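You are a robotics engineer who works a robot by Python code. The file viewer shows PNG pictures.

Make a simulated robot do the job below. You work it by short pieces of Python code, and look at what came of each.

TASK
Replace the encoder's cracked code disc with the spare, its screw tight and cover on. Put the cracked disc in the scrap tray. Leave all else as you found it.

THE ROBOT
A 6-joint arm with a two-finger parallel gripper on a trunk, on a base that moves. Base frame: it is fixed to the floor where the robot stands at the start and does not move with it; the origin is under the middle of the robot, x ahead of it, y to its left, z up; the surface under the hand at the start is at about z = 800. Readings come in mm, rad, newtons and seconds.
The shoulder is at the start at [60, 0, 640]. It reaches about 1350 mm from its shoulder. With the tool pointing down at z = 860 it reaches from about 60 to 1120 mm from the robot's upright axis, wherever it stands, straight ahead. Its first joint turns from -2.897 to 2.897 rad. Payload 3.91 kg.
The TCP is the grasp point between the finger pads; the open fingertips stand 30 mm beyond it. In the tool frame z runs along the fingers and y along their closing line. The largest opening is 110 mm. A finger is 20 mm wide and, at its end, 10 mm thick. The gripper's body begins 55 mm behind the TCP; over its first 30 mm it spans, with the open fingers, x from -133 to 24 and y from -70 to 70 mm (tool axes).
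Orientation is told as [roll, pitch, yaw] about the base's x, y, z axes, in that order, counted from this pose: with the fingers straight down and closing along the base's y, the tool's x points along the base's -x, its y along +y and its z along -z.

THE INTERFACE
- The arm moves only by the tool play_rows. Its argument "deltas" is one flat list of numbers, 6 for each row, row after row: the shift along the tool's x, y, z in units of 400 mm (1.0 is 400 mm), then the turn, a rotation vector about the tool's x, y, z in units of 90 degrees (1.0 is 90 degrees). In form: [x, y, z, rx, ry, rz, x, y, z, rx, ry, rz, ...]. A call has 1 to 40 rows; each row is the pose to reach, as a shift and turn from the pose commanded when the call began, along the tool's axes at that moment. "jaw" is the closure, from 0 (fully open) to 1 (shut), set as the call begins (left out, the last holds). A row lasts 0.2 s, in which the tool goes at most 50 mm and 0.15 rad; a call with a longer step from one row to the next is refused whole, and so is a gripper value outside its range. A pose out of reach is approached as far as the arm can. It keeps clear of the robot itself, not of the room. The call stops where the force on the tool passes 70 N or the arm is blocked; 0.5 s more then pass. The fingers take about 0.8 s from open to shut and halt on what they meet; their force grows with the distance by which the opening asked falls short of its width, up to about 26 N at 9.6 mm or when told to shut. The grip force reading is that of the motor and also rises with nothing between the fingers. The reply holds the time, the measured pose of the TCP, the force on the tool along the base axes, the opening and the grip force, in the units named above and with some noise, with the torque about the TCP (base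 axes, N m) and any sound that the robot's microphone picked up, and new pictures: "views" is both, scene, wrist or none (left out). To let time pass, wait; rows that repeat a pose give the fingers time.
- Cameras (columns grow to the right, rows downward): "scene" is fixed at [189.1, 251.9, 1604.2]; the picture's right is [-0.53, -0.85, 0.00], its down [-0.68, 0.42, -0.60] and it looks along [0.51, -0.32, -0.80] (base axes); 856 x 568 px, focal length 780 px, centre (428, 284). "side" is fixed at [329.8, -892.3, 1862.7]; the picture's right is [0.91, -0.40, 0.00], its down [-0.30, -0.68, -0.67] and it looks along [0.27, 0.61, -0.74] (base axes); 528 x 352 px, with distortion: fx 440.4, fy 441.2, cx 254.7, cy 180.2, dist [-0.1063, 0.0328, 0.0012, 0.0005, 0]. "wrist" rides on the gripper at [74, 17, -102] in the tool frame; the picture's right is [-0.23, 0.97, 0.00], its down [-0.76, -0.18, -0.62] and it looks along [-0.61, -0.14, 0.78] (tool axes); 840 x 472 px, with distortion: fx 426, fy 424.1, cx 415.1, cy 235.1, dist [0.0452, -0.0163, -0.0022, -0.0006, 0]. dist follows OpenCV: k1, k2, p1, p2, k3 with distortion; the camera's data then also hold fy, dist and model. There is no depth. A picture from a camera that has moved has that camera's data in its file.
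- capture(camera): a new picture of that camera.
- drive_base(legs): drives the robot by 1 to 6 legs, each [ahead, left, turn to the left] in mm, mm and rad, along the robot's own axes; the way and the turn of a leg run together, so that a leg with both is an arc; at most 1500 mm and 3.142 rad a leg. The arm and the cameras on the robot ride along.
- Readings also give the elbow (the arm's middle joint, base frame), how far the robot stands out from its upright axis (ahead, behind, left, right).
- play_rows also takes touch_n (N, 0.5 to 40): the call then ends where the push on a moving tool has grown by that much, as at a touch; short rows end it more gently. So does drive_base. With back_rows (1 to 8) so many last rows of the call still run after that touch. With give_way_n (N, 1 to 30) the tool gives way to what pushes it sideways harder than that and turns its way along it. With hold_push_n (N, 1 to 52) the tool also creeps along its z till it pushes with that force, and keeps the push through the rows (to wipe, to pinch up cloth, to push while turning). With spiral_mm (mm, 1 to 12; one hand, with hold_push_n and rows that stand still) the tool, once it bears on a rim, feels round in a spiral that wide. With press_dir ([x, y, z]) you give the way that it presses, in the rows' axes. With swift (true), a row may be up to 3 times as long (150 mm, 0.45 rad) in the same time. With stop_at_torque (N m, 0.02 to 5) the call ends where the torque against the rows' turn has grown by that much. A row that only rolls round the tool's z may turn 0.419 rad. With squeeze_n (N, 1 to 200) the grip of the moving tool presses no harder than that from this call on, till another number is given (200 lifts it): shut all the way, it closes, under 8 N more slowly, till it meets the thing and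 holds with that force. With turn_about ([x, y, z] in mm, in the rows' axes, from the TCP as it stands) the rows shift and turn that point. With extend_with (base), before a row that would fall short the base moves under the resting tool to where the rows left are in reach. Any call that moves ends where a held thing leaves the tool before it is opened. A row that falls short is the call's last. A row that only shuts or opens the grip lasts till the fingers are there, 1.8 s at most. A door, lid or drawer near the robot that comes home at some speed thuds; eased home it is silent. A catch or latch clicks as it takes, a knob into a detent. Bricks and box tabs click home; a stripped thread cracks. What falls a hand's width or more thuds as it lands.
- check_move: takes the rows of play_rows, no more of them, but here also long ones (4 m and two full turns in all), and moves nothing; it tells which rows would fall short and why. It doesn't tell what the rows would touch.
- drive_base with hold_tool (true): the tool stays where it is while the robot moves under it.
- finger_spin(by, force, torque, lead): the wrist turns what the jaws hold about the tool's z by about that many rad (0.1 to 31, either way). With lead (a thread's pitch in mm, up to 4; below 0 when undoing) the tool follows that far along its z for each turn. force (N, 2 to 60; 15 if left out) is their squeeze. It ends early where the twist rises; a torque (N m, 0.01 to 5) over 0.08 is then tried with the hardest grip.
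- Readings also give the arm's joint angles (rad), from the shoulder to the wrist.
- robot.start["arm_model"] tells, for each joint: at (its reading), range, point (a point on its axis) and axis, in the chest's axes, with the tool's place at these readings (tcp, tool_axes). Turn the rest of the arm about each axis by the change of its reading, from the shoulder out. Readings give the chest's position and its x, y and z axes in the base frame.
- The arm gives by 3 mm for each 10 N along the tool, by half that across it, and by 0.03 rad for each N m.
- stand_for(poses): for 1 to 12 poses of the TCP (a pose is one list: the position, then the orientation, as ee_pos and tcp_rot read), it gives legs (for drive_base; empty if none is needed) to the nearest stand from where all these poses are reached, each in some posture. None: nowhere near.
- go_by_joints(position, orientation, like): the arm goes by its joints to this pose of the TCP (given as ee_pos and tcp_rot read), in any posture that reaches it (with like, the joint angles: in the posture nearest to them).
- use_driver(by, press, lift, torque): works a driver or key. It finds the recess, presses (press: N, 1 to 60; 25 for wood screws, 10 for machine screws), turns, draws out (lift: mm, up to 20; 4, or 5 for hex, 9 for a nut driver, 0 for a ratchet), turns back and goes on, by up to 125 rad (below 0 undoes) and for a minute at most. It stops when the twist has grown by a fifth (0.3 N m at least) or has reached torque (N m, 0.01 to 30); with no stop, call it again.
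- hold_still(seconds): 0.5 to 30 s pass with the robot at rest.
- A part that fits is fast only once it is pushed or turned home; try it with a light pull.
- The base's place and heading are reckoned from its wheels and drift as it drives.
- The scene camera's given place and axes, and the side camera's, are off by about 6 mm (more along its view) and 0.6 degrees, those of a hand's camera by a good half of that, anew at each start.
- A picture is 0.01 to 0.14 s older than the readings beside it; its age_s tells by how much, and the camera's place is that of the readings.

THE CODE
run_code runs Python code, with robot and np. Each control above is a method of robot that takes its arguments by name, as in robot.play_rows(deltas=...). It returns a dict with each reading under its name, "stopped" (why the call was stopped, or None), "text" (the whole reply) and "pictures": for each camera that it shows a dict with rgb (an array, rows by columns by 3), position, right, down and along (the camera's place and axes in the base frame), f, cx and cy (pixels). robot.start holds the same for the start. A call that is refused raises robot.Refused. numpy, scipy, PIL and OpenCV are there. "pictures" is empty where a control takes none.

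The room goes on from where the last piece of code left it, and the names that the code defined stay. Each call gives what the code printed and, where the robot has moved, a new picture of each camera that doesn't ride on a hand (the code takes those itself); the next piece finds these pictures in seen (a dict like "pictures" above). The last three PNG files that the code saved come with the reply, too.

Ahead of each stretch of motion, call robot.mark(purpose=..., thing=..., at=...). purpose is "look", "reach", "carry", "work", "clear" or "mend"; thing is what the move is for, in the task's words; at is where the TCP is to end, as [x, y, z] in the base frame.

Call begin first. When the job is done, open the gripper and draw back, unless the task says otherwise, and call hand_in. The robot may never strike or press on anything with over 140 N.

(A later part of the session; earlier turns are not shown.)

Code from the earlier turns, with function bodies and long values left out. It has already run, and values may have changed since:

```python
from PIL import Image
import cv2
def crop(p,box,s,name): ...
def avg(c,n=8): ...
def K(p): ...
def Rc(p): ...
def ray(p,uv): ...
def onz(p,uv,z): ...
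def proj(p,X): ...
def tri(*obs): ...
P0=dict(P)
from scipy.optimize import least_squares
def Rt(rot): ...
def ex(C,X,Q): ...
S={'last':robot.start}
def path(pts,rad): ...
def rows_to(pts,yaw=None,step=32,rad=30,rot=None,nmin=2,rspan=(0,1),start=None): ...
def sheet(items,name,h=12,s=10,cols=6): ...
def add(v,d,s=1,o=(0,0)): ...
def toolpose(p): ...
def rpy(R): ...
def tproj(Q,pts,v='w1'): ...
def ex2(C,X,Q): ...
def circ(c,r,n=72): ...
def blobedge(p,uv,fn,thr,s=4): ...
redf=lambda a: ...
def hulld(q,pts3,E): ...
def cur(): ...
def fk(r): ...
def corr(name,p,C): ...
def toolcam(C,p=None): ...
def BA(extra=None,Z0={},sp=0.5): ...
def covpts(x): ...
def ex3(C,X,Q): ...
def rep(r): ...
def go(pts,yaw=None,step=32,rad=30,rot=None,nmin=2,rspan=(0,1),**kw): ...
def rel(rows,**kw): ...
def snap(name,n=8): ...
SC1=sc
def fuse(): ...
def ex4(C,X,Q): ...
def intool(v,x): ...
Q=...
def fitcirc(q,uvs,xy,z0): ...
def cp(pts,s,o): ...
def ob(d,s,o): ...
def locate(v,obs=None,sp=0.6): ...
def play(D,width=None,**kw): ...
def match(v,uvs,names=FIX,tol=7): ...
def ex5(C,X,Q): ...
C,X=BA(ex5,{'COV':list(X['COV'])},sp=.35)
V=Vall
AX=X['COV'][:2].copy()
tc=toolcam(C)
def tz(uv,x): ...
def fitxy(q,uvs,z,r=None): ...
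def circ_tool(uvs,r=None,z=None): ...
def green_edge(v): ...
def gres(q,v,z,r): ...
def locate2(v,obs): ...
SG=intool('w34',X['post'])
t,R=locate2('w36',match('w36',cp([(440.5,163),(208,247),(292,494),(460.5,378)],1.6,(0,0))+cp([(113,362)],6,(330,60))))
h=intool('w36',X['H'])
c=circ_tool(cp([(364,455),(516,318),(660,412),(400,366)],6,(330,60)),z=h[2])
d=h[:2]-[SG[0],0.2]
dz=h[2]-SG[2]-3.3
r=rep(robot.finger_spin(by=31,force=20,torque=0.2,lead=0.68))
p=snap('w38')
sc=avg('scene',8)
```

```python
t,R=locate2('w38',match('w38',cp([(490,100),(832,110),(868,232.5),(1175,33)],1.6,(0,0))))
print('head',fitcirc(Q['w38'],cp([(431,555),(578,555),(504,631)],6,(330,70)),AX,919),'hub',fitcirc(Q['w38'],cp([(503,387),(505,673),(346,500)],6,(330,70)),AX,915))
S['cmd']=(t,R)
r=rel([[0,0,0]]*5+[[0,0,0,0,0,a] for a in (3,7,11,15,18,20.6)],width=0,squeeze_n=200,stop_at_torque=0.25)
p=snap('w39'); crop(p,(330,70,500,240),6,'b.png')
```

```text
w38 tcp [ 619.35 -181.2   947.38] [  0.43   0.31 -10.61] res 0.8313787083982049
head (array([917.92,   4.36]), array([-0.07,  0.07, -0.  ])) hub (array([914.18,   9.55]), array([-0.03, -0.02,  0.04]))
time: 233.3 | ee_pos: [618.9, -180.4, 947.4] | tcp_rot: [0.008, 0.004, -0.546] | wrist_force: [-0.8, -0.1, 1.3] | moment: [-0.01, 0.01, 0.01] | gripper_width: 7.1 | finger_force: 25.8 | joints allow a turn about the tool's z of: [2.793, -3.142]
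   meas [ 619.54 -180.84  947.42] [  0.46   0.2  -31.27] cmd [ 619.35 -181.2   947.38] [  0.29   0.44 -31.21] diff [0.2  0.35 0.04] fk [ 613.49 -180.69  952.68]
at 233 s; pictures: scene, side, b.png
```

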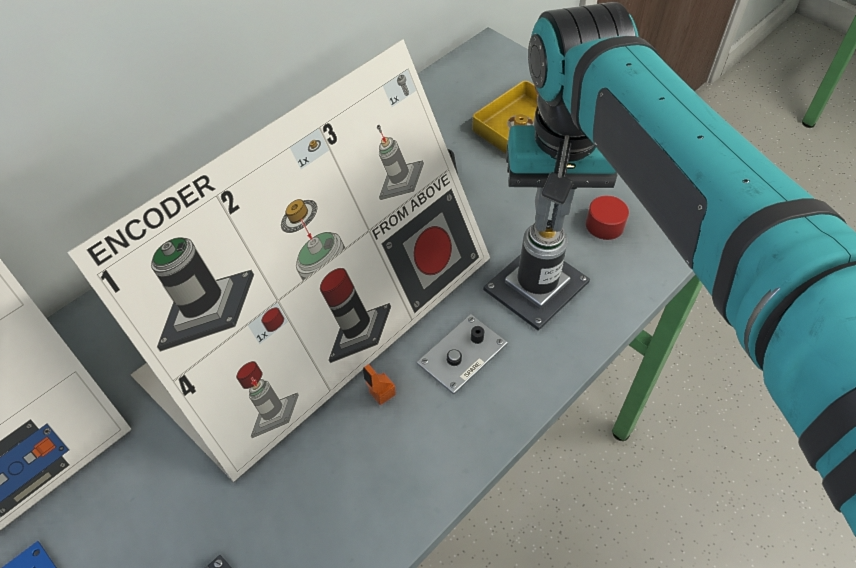

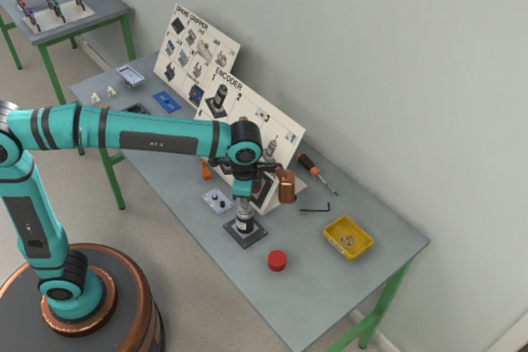

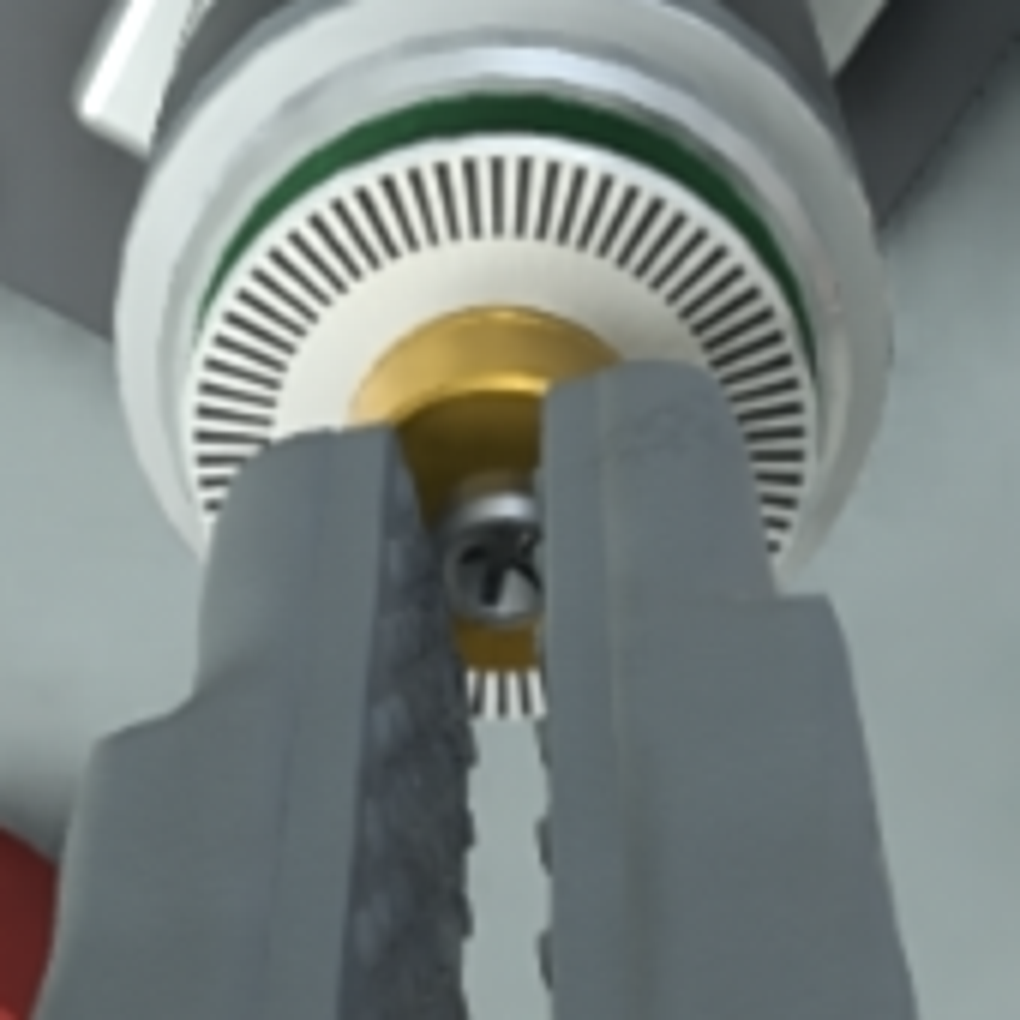

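```python
robot.mark(purpose='clear',thing='disc screw',at=[619.3,-181,965])
rel([[0,0,0],[0,0,-5],[0,0,-17]],width=40)
p=snap('w40')
robot.mark(purpose='reach',thing='encoder cover',at=[654.8,-320.5,834])
go([[620,-184,985],[654.8,-320.5,985],[654.8,-320.5,835]],yaw=10,width=70,rad=45,rspan=(0,.6))
p=snap('w41'); crop(p,(210,0,630,320),3,'b.png')
def rect(v,z,half=6,n=400):
    g=np.linspace(-half,half,n); xx,yy=np.meshgrid(g,-g)
    uv=proj(Q[v],np.c_[AX[0]+xx.ravel(),AX[1]+yy.ravel(),np.full(n*n,z)]).astype(np.float32)-0.5
    return cv2.remap(V[v]['rgb'],uv[:,0].reshape(n,n),uv[:,1].reshape(n,n),cv2.INTER_CUBIC)
fuse()
for v in ('w39','w40','w41'): Q[v]=corr('wT',V[v],C)
Image.fromarray(np.hstack([rect(v,918) for v in ('w6','w38','w39','w40')])).save('a.png')
sc=avg('scene',16); Image.fromarray(np.hstack([cv2.resize(s['rgb'][205:270,515:580],None,fx=11,fy=11,interpolation=cv2.INTER_CUBIC) for s in (SC1,sc)])).save('c.png')
```

```text
time: 234.6 | ee_pos: [617.6, -181.1, 964.7] | tcp_rot: [0.008, 0.006, -0.546] | wrist_force: [0.5, 0.1, -0.1] | moment: [0.01, -0.01, -0.02] | gripper_width: 40.3 | finger_force: 0.0 | joints allow a turn about the tool's z of: [2.793, -3.142]
   meas [ 618.48 -181.29  964.29] [  0.44   0.29 -31.32] cmd [ 619.41 -181.34  964.38] [  0.29   0.44 -31.21] diff [-0.93  0.05 -0.09] fk [ 613.99 -180.85  969.69]
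time: 237.4 | ee_pos: [654.0, -320.6, 835.8] | tcp_rot: [-0.002, -0.003, 0.172] | wrist_force: [-0.6, 0.1, -0.8] | moment: [0.02, 0.02, 0.0] | gripper_width: 70.3 | finger_force: 0.1 | joints allow a turn about the tool's z of: [3.665, -2.269]
   meas [ 653.49 -319.95  836.48] [-0.09 -0.21  9.86] cmd [ 654.8 -320.5  835. ] [ 0.  0. 10.] diff [-1.31  0.55  1.48] fk [ 648.69 -319.07  840.81]
at 237 s; pictures: scene, side, b.png, a.png, c.png
```

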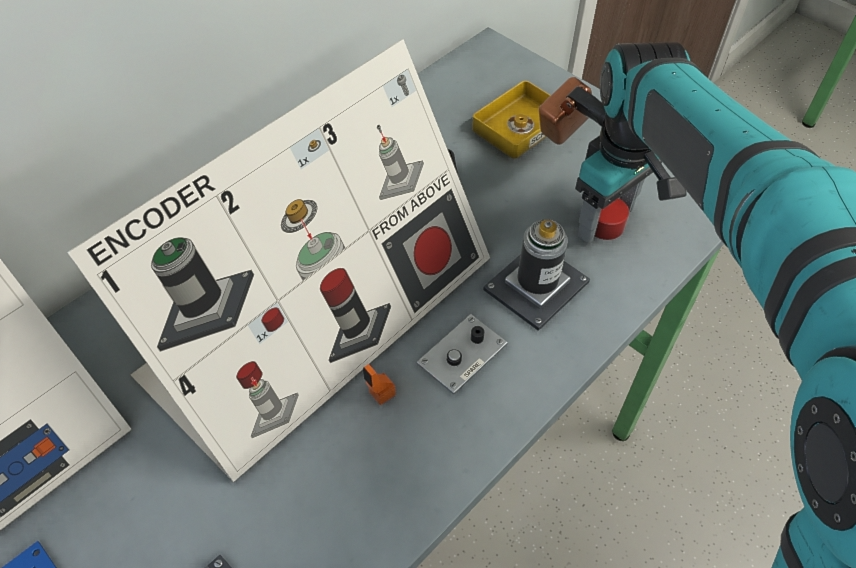

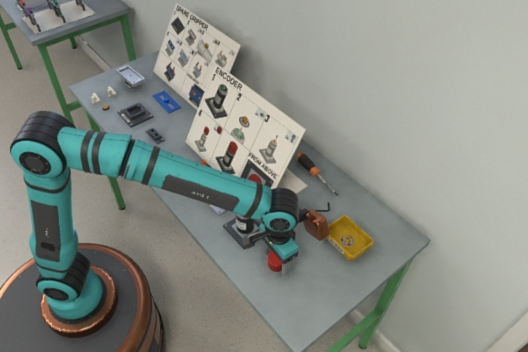

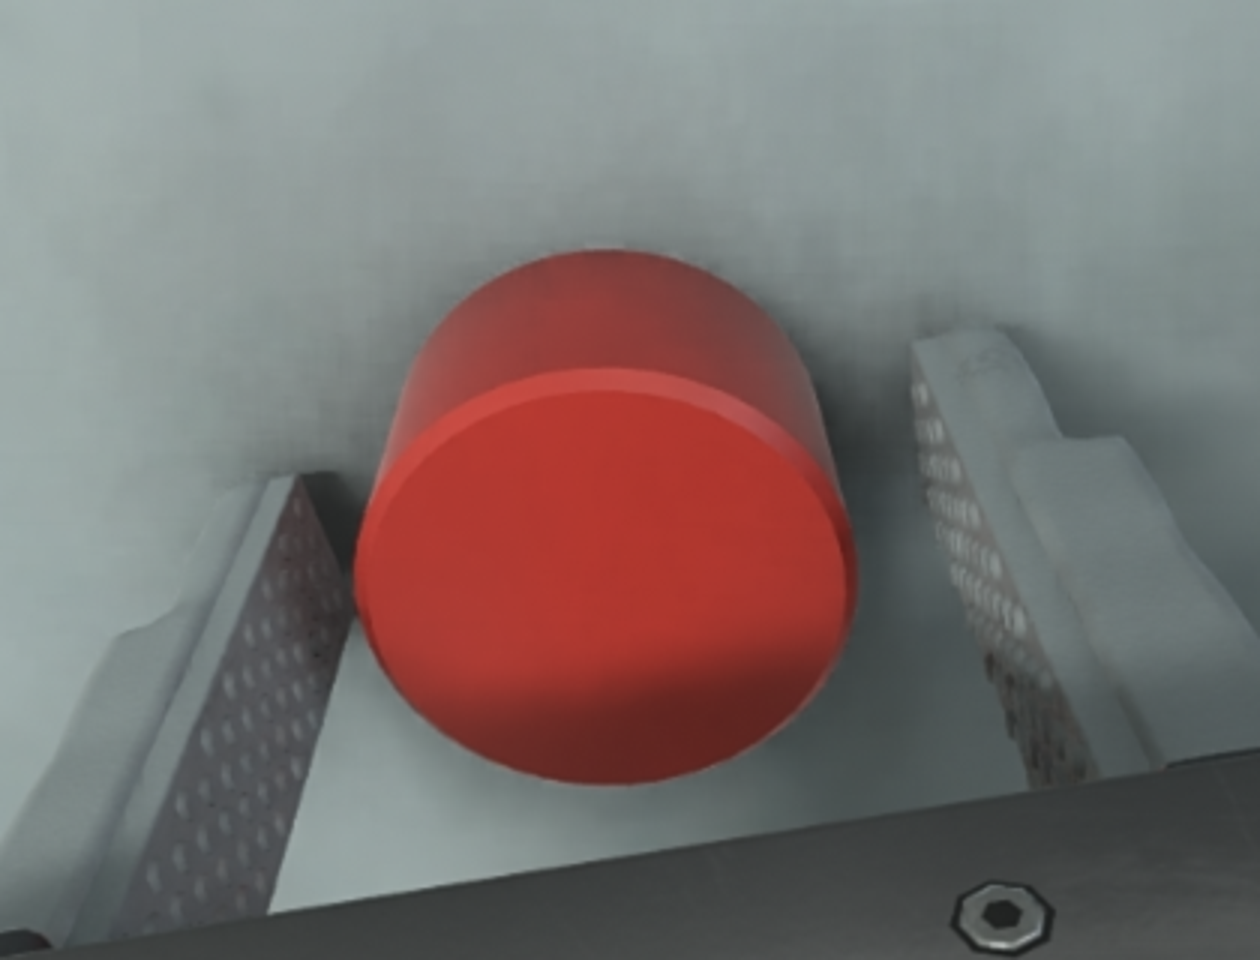

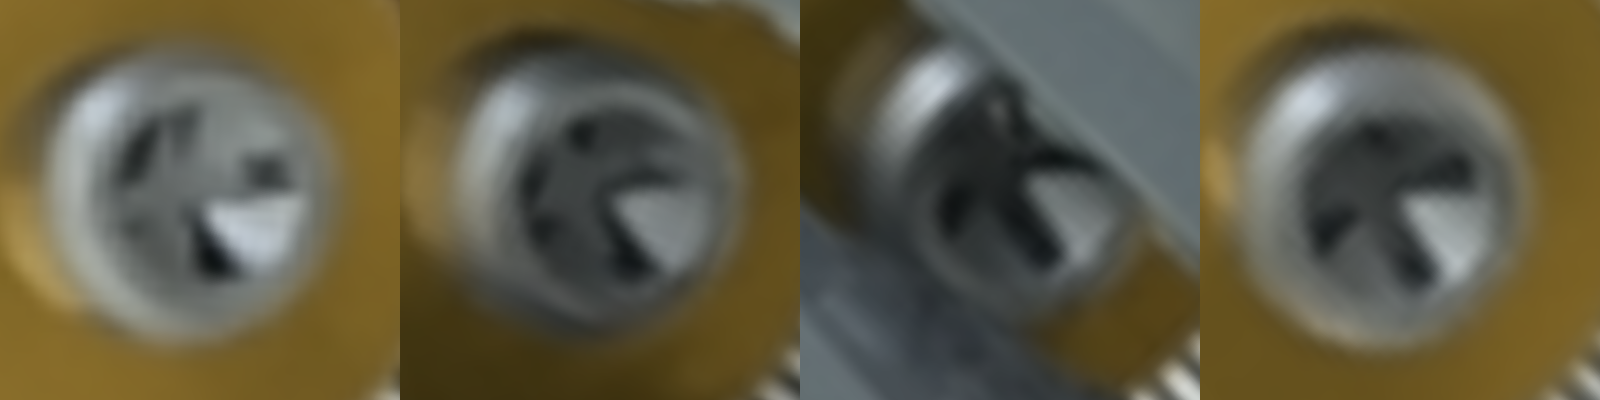

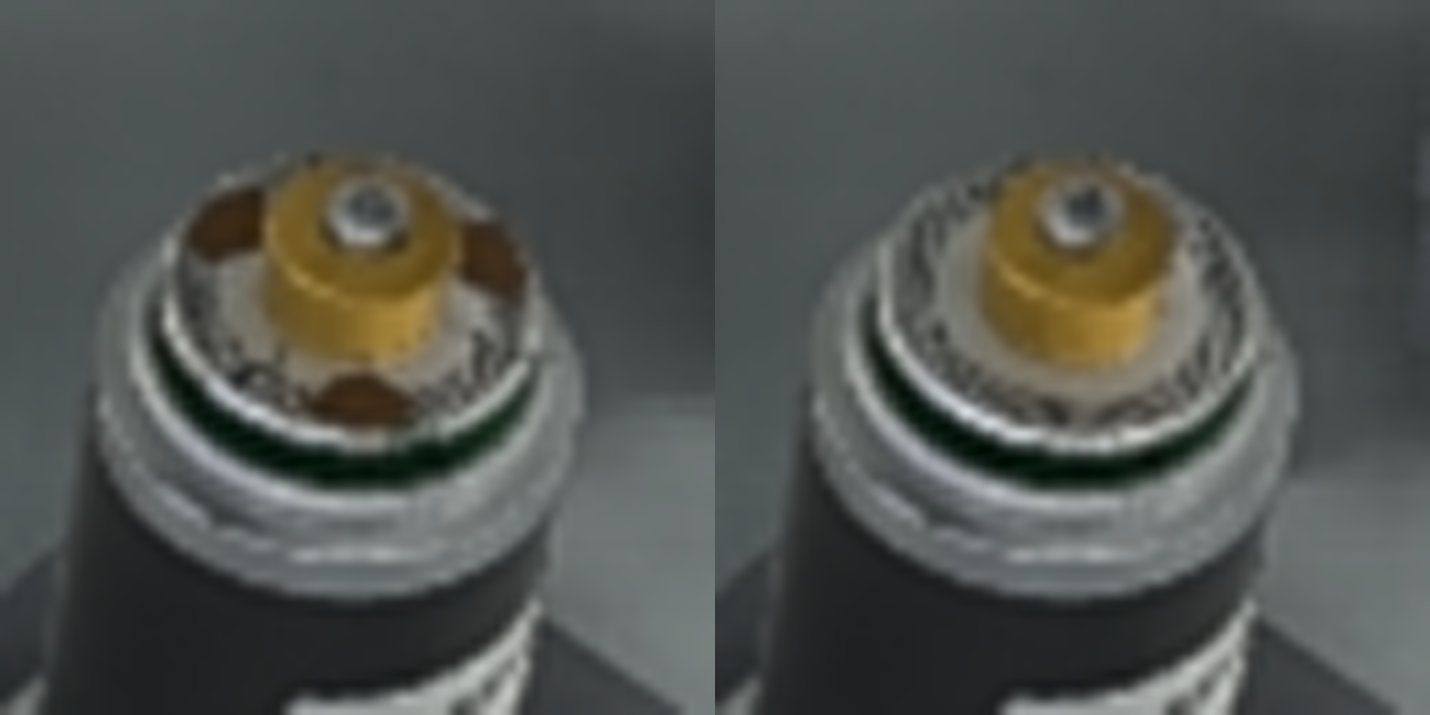

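```python
CH=X['COV'][2]-X['COV'][3]; CR=X['COV'][4]
def cover_tool(v):
    e=blobedge(V[v],(413,190),redf,42)
    def pts(x): return np.r_[circ([x[0],x[1],x[2]],CR-1.5),circ([x[0],x[1],x[2]+1.5],CR),circ([x[0],x[1],x[2]+CH],CR)]
    s=least_squares(lambda x:hulld(tc,pts(x),e),[0,0,4.],loss='soft_l1'); return s.x,round(float(np.std(s.fun)),2)
for v in ('w3','w4','w5','w41'): print(v,cover_tool(v))
c=cover_tool('w41')[0]; assert np.abs(c[:2]).max()<3
S['cmd']=(S['meas'][0].copy(),S['cmd'][1])
r=rel([[c[0],c[1],0.5]]*3,width=0)
assert 49<r['gripper_width']<53
snap('w42'); print(cover_tool('w42'))
robot.mark(purpose='carry',thing='encoder cover',at=[619,-180.8,930])
go([[654.8,-320.5,992],[619,-180.8,992],[619,-180.8,962]],rad=36,step=30)
p=snap('w43'); crop(p,(0,0,840,472),1.6,'a.png'); print(cover_tool('w43'))
```

```text
w3 (array([ 0.83, -0.07,  3.44]), 2.14)
w4 (array([ 1.01, -0.24,  2.76]), 14.3)
w5 (array([ 0.29, -0.48,  4.39]), 1.91)
w41 (array([-0.46, -0.88,  6.31]), 2.18)
time: 238.8 | ee_pos: [654.8, -321.2, 835.3] | tcp_rot: [0.002, -0.002, 0.172] | wrist_force: [0.1, 0.0, 0.4] | mean force: [-0.13, 0.28, 0.06] | moment: [0.0, 0.01, 0.02] | gripper_width: 51.2 | finger_force: 26.2 | joints allow a turn about the tool's z of: [3.665, -2.269]
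   meas [ 654.48 -321.39  835.15] [ 0.12 -0.11  9.83] cmd [ 654.1  -320.73  835.98] [ 0.  0. 10.] diff [ 0.38 -0.66 -0.82] fk [ 649.44 -320.02  840.36]
(array([-0.05, -0.53,  6.11]), 1.98)
time: 241.7 | ee_pos: [620.8, -181.3, 960.0] | tcp_rot: [0.002, -0.002, 0.172] | wrist_force: [-0.1, -0.2, -0.3] | moment: [0.0, 0.01, 0.02] | gripper_width: 51.2 | finger_force: 25.7 | joints allow a turn about the tool's z of: [3.491, -2.443]
   meas [ 620.31 -181.65  959.57] [ 0.12 -0.13  9.82] cmd [ 619.  -180.8  962. ] [ 0.  0. 10.] diff [ 1.31 -0.85 -2.43] fk [ 614.57 -181.27  964.69]
(array([ 0.45, -0.31,  5.69]), 0.99)
at 242 s; pictures: scene, side, a.png
```

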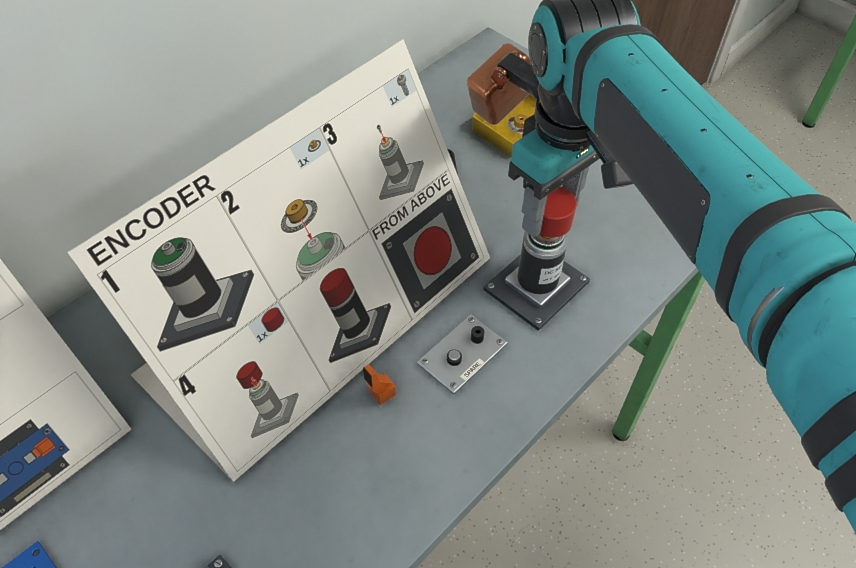

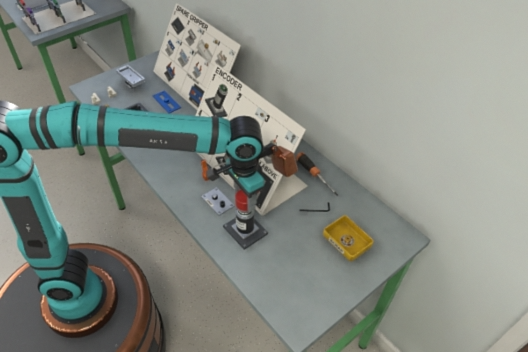

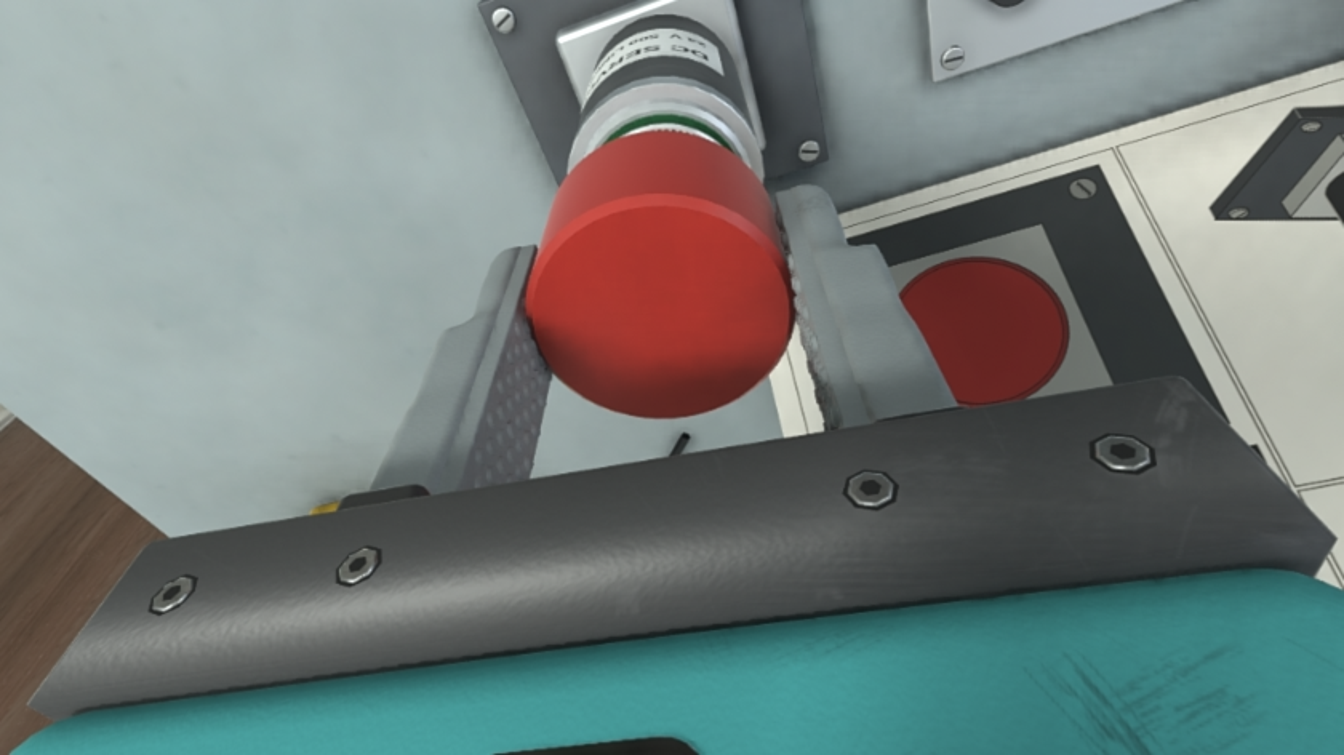

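```python
def cover_tool(v,z=None):
    e=blobedge(V[v],(413,190),lambda a:(a[...,0]-a[...,1])/(a[...,0]+a[...,1]+10),0.17)
    def pts(x):
        zz=z or x[2]
        return np.r_[circ([x[0],x[1],zz],CR-1.5),circ([x[0],x[1],zz+1.5],CR),circ([x[0],x[1],zz+CH],CR)]
    s=least_squares(lambda x:hulld(tc,pts(x),e),[0,0,4.],loss='cauchy',f_scale=.7); return s.x,round(float(np.median(np.abs(s.fun))),2)
for v in ('w2','w3','w5','w42','w43'): print(v,cover_tool(v))
print('w3 ref',intool('w3',X['COV']),cover_tool('w3',3.4),cover_tool('w43',5.1))
t,R=locate2('w43',match('w43',cp([(503,20.5),(809,151.5),(952,58),(1083,189)],1.6,(0,0))))
h=intool('w43',X['COV']); hb=intool('w43',[AX[0],AX[1],892]); print(h,hb)
```

```text
w2 (array([ 1.19, -0.11,  2.92]), 0.33)
w3 (array([1.01, 0.05, 2.91]), 0.31)
w5 (array([0.84, 0.  , 3.24]), 0.23)
w42 (array([ 0.55, -0.01,  4.86]), 0.21)
w43 (array([ 0.63, -0.02,  4.97]), 0.22)
w3 ref [ 0.81 -0.12  3.47] (array([ 0.77, -0.02,  4.  ]), 0.45) (array([ 0.56, -0.04,  4.  ]), 0.22)
w43 tcp [ 619.88 -181.64  960.06] [ 0.13 -0.05  9.83] res 1.207530537915673
[ 0.81  0.87 35.26] [ 0.84  0.79 68.06]
at 242 s; pictures: none, as the robot has not moved
```

```python
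S['cmd']=(t,S['cmd'][1])
r=rel([[0.4,0.9,z] for z in (2,6,11,16,20,22.5)],touch_n=4)
if not r['stopped'] or S['meas'][0][2]<939:
    robot.mark(purpose='work',thing='encoder cover',at=[619.3,-180.8,930])
    r=rel([[0,0,z] for z in np.arange(1.5,16.6,1.5)],touch_n=26)
p=snap('w44'); crop(p,(210,0,630,320),3,'b.png'); print(cover_tool('w44'))
sc=avg('scene',8); crop(sc,(505,190,585,280),10,'a.png')
```

```text
time: 243.5 | ee_pos: [620.0, -179.6, 938.5] | tcp_rot: [0.002, -0.002, 0.172] | wrist_force: [0.2, 0.1, 0.3] | moment: [-0.02, 0.01, 0.0] | gripper_width: 50.9 | finger_force: 25.5 | joints allow a turn about the tool's z of: [3.491, -2.443]
   meas [ 619.74 -180.19  938.42] [ 0.13 -0.09  9.86] cmd [ 619.33 -180.83  937.56] [ 0.  0. 10.] diff [0.41 0.63 0.85] fk [ 614.68 -178.83  943.91]
time: 246.0 | ee_pos: [619.4, -180.4, 928.9] | tcp_rot: [-0.002, -0.003, 0.171] | wrist_force: [3.5, -2.0, 15.2] | moment: [-0.08, 0.0, -0.02] | gripper_width: 50.9 | finger_force: 25.7 | joints allow a turn about the tool's z of: [3.491, -2.443] | heard: snap
   meas [ 619.22 -180.32  929.06] [-0.13 -0.19  9.84] cmd [ 619.33 -180.83  921.06] [ 0.  0. 10.] diff [-0.11  0.51  8.  ] fk [ 615.62 -179.76  932.91]
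(array([ 0.59, -0.02,  4.99]), 0.18)
at 246 s; pictures: scene, side, b.png, a.png
```

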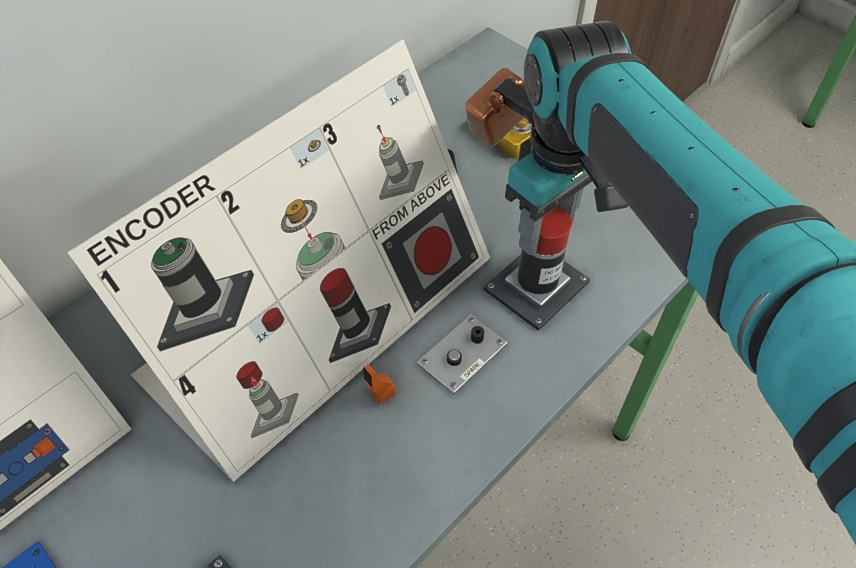

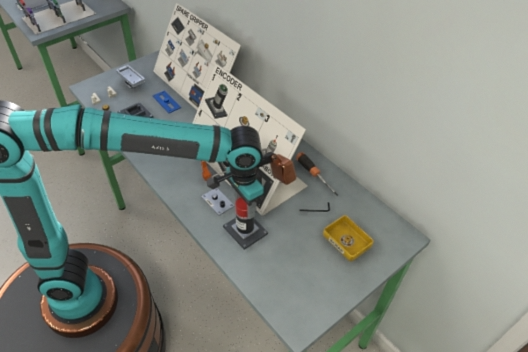

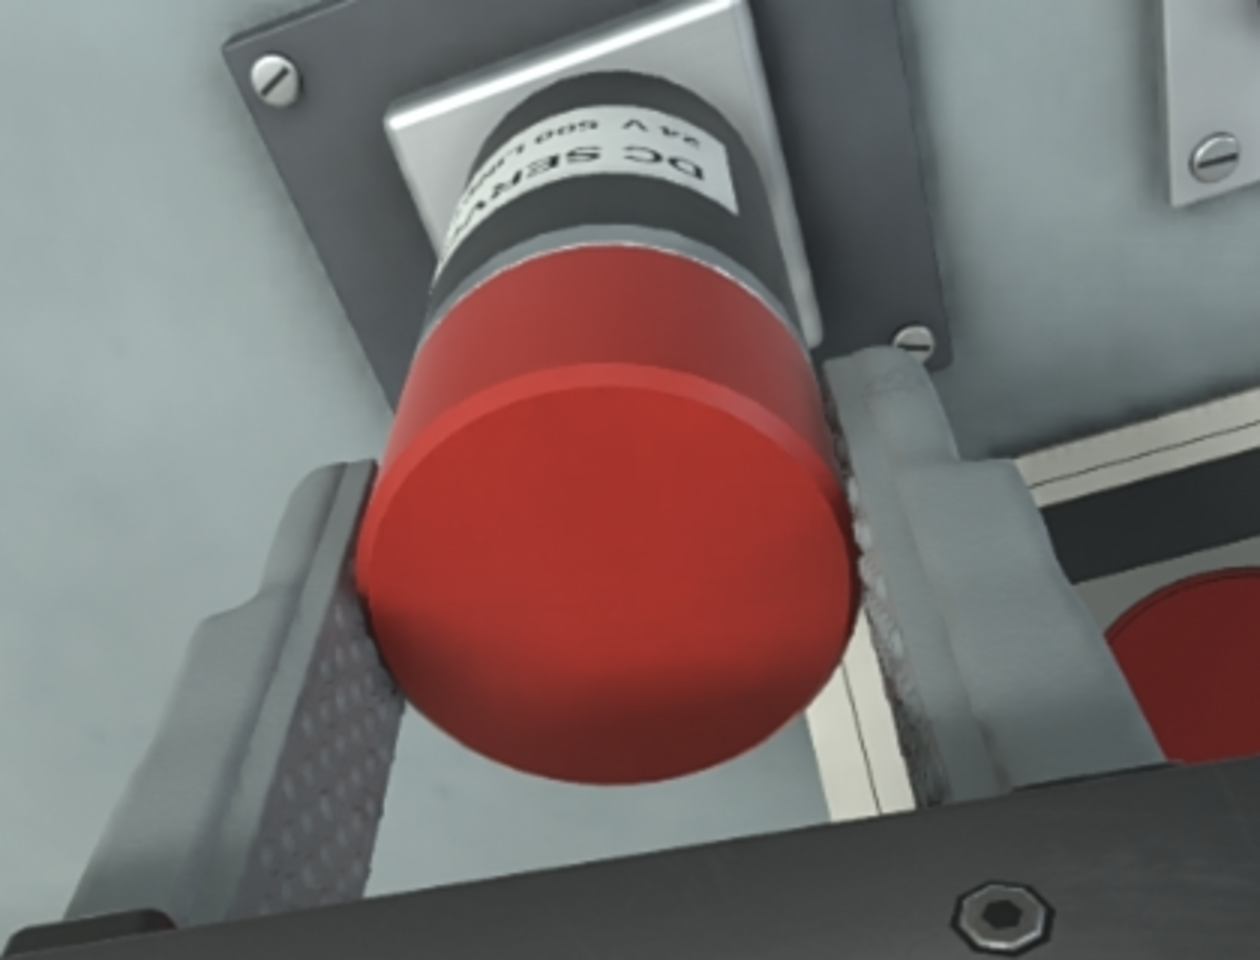

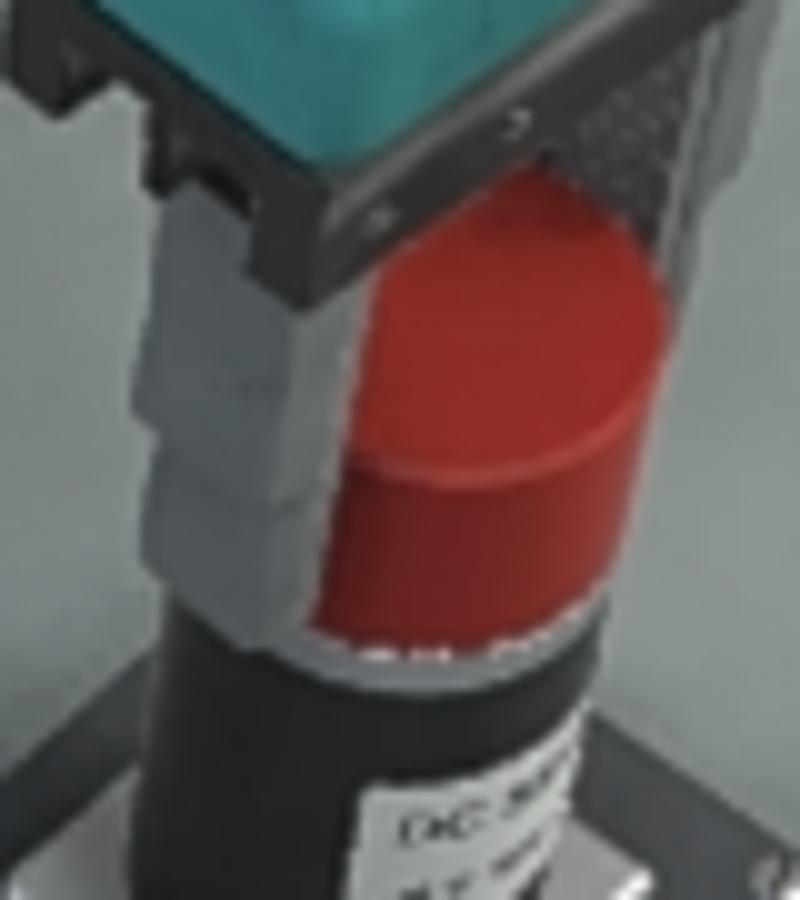

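```python
S['tol']=10
r=rel([[0,0,-z] for z in (3,6,8,8.8,8.8)])
S['tol']=3
p=snap('w45'); crop(p,(210,0,630,320),3,'b.png'); print(cover_tool('w45'))
```

```text
time: 247.0 | ee_pos: [619.4, -180.4, 928.9] | tcp_rot: [-0.002, -0.002, 0.171] | wrist_force: [-0.4, 0.5, -4.6] | moment: [-0.1, -0.07, 0.01] | gripper_width: 50.9 | finger_force: 25.4 | joints allow a turn about the tool's z of: [3.491, -2.443]
   meas [ 619.24 -180.35  929.05] [-0.1  -0.13  9.83] cmd [ 619.33 -180.83  929.86] [ 0.  0. 10.] diff [-0.09  0.48 -0.81] fk [ 615.23 -179.63  932.91]
(array([ 0.58, -0.03,  5.01]), 0.2)
at 247 s; pictures: scene, side, b.png
```

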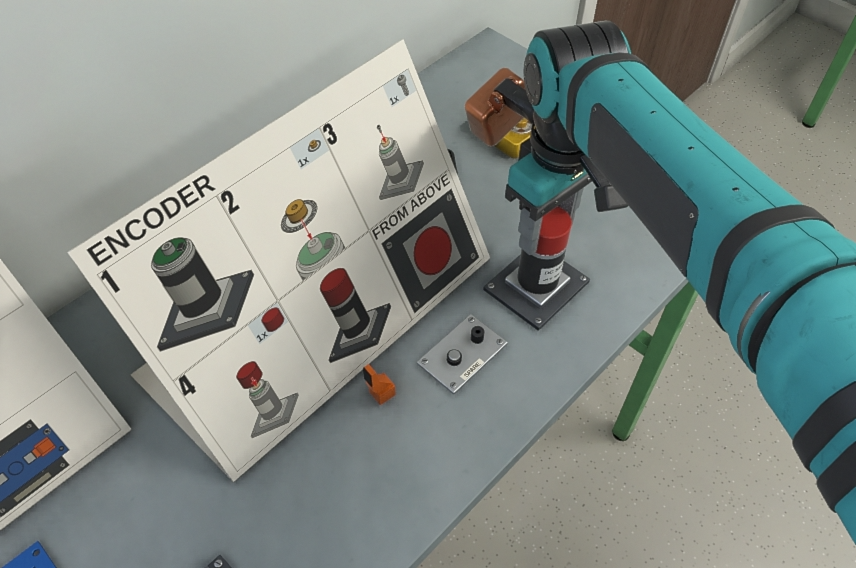

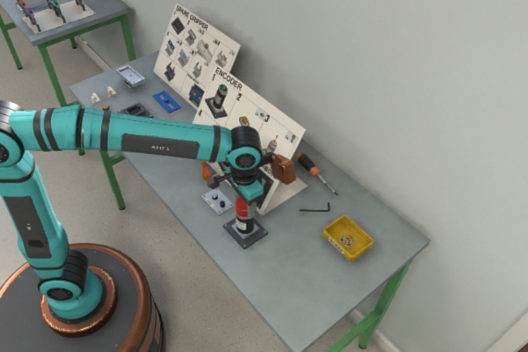

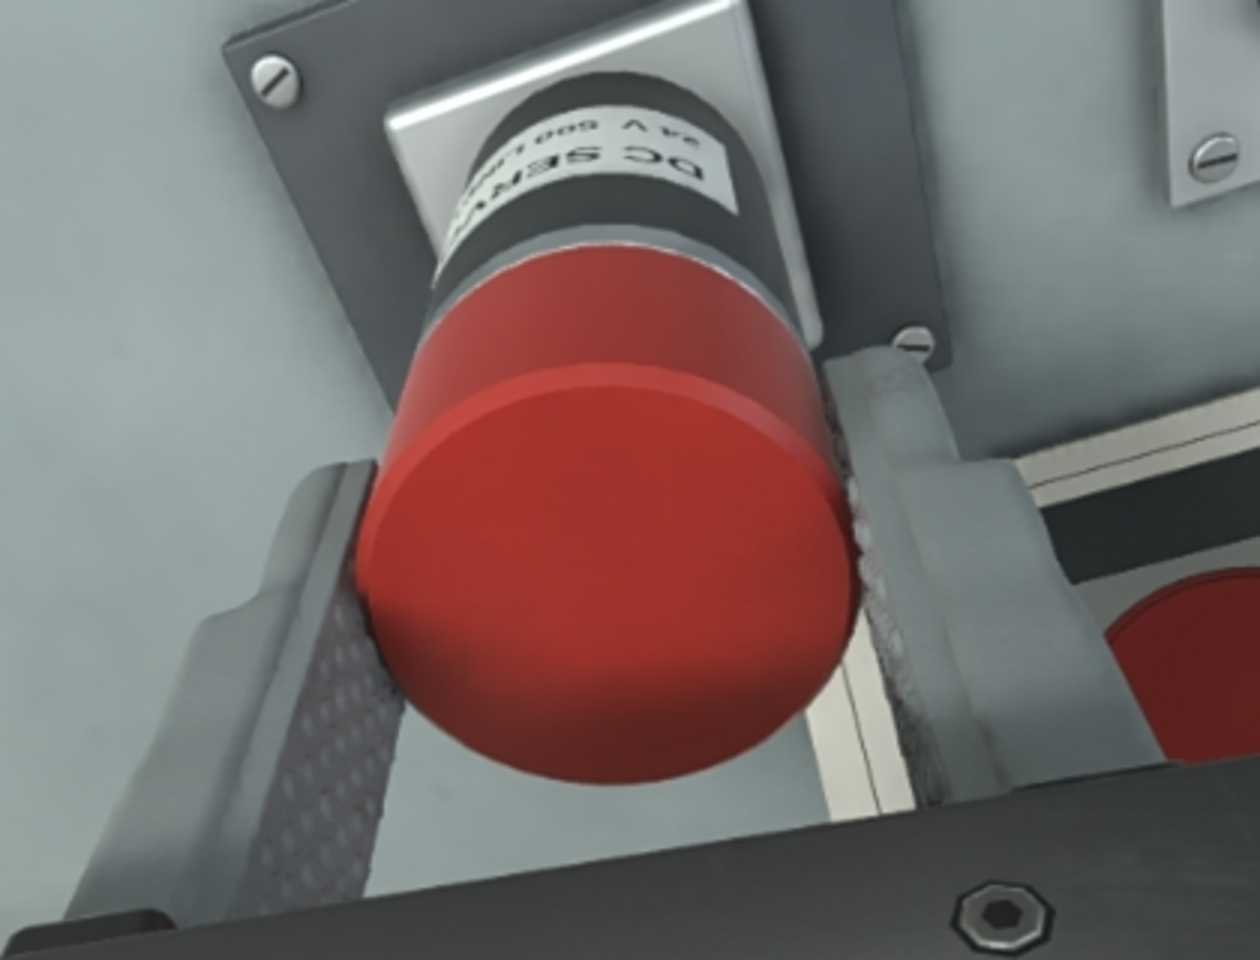

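```python
robot.mark(purpose='clear',thing='encoder cover',at=[600,-170,1110])
D=rows_to([[619.3,-180.8,1000],[600,-170,1110]],step=36,start=S['cmd'])
r=play(np.vstack([[0,0,1/400,0,0,0],[0,0,1/400,0,0,0],D]),width=110)
sc=avg('scene',12); sd=avg('side',12)
Image.fromarray(np.hstack([cv2.resize(s['rgb'][190:420,340:620],None,fx=2.8,fy=2.8,interpolation=cv2.INTER_CUBIC) for s in (P0['scene'],sc)])).save('a.png')
Image.fromarray(np.hstack([cv2.resize(s['rgb'][110:290,180:390],None,fx=3.8,fy=3.8,interpolation=cv2.INTER_CUBIC) for s in (P0['side'],sd)])).save('b.png')
crop(avg('wrist'),(0,0,840,472),1.6,'c.png')
for s in (P0['scene'],sc):
    e=blobedge(s,(549,221),lambda a:(a[...,0]-a[...,1])/(a[...,0]+a[...,1]+10),0.2); print(e.min(0),e.max(0))
```

```text
time: 250.3 | ee_pos: [599.9, -170.6, 1111.2] | tcp_rot: [-0.004, -0.002, 0.171] | wrist_force: [-0.2, 0.5, 0.2] | moment: [0.0, 0.01, 0.02] | gripper_width: 109.7 | finger_force: 0.0 | joints allow a turn about the tool's z of: [3.491, -2.443]
   meas [ 600.1  -170.66 1111.32] [-0.22 -0.12  9.83] cmd [ 600. -170. 1110.] [ 0.  0. 10.] diff [ 0.1  -0.66  1.32] fk [ 594.36 -169.28 1115.66]
[524.62 204.62] [571.38 255.12]
[524.62 204.62] [571.62 255.38]
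at 250 s; pictures: scene, side, a.png, b.png, c.png
```

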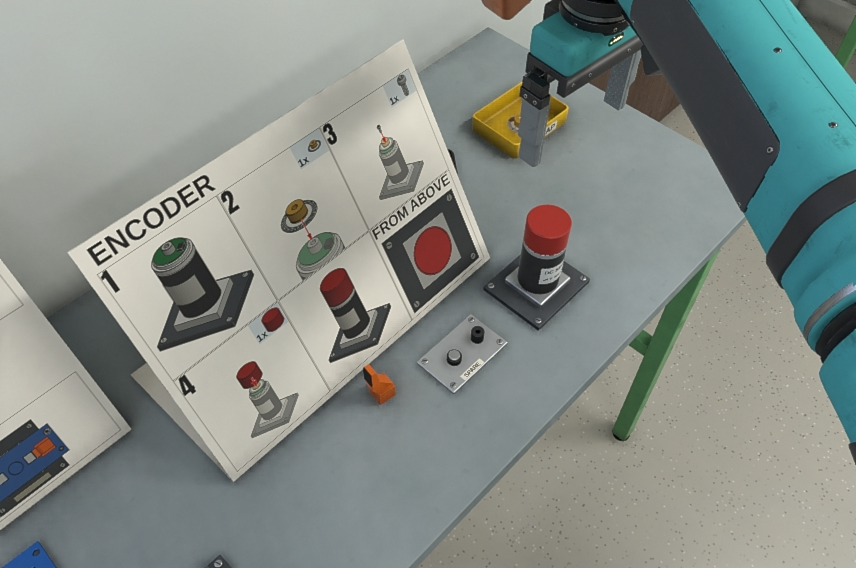

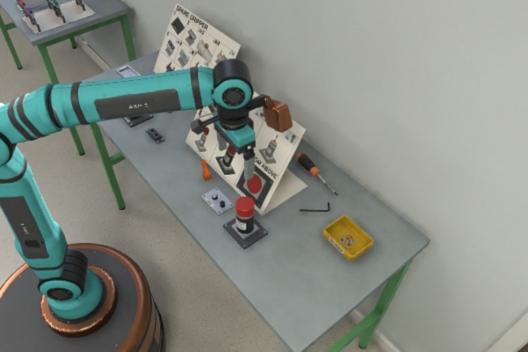

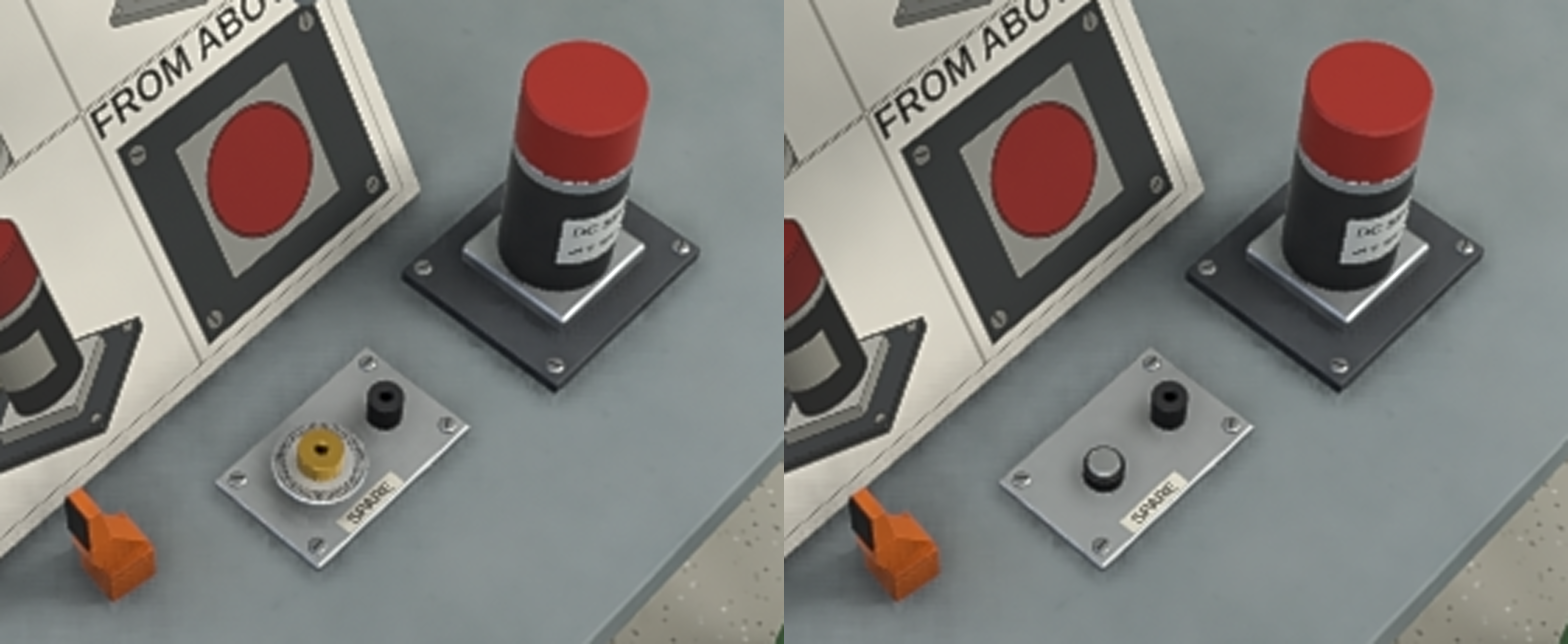

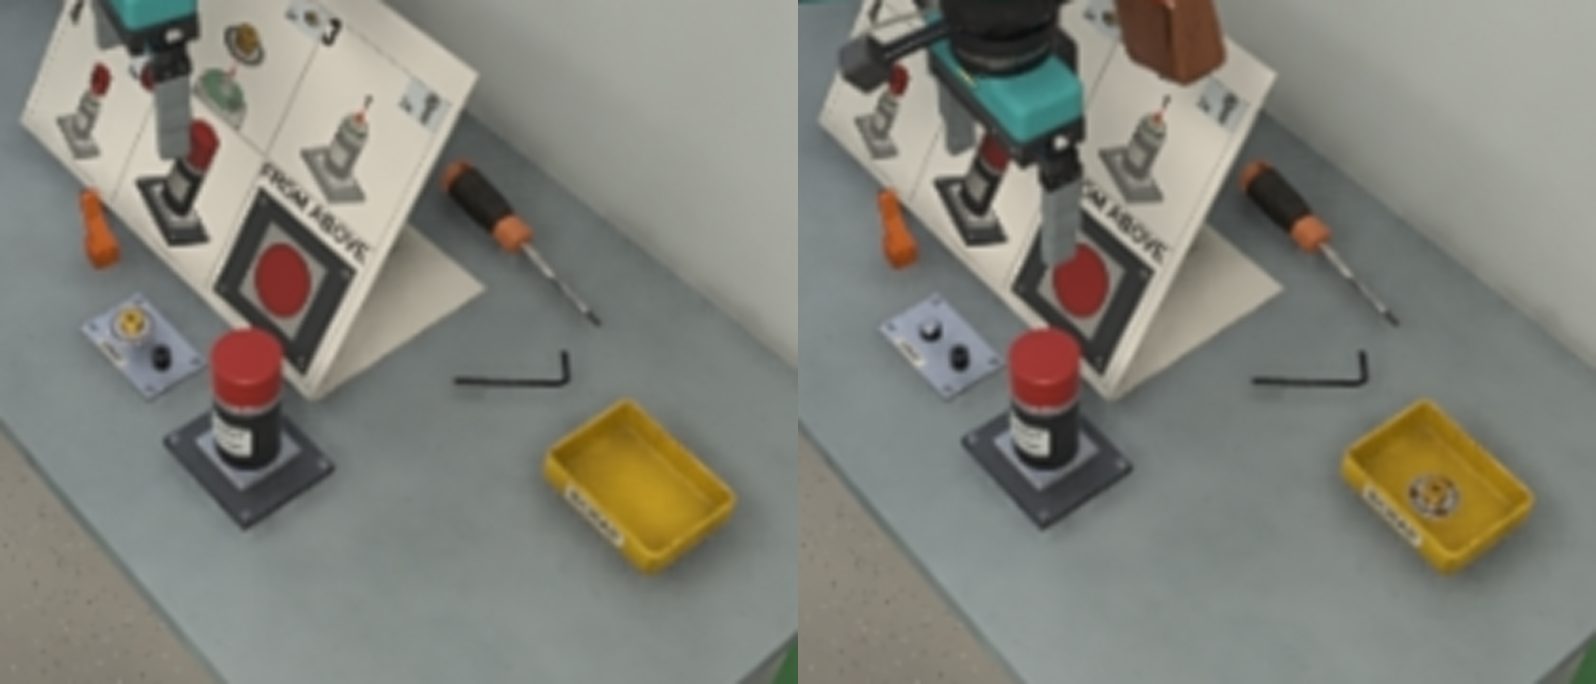

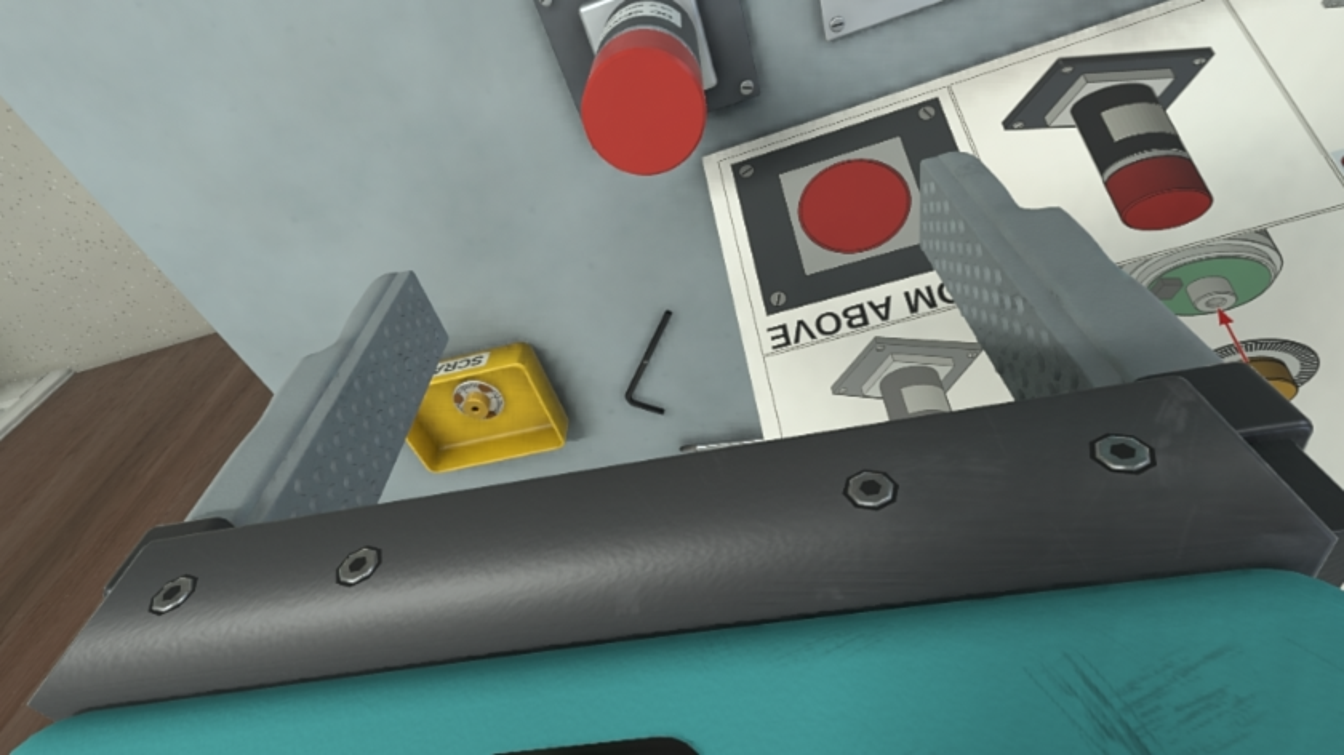

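Request:
hand_in()

```text
Handed in.
```

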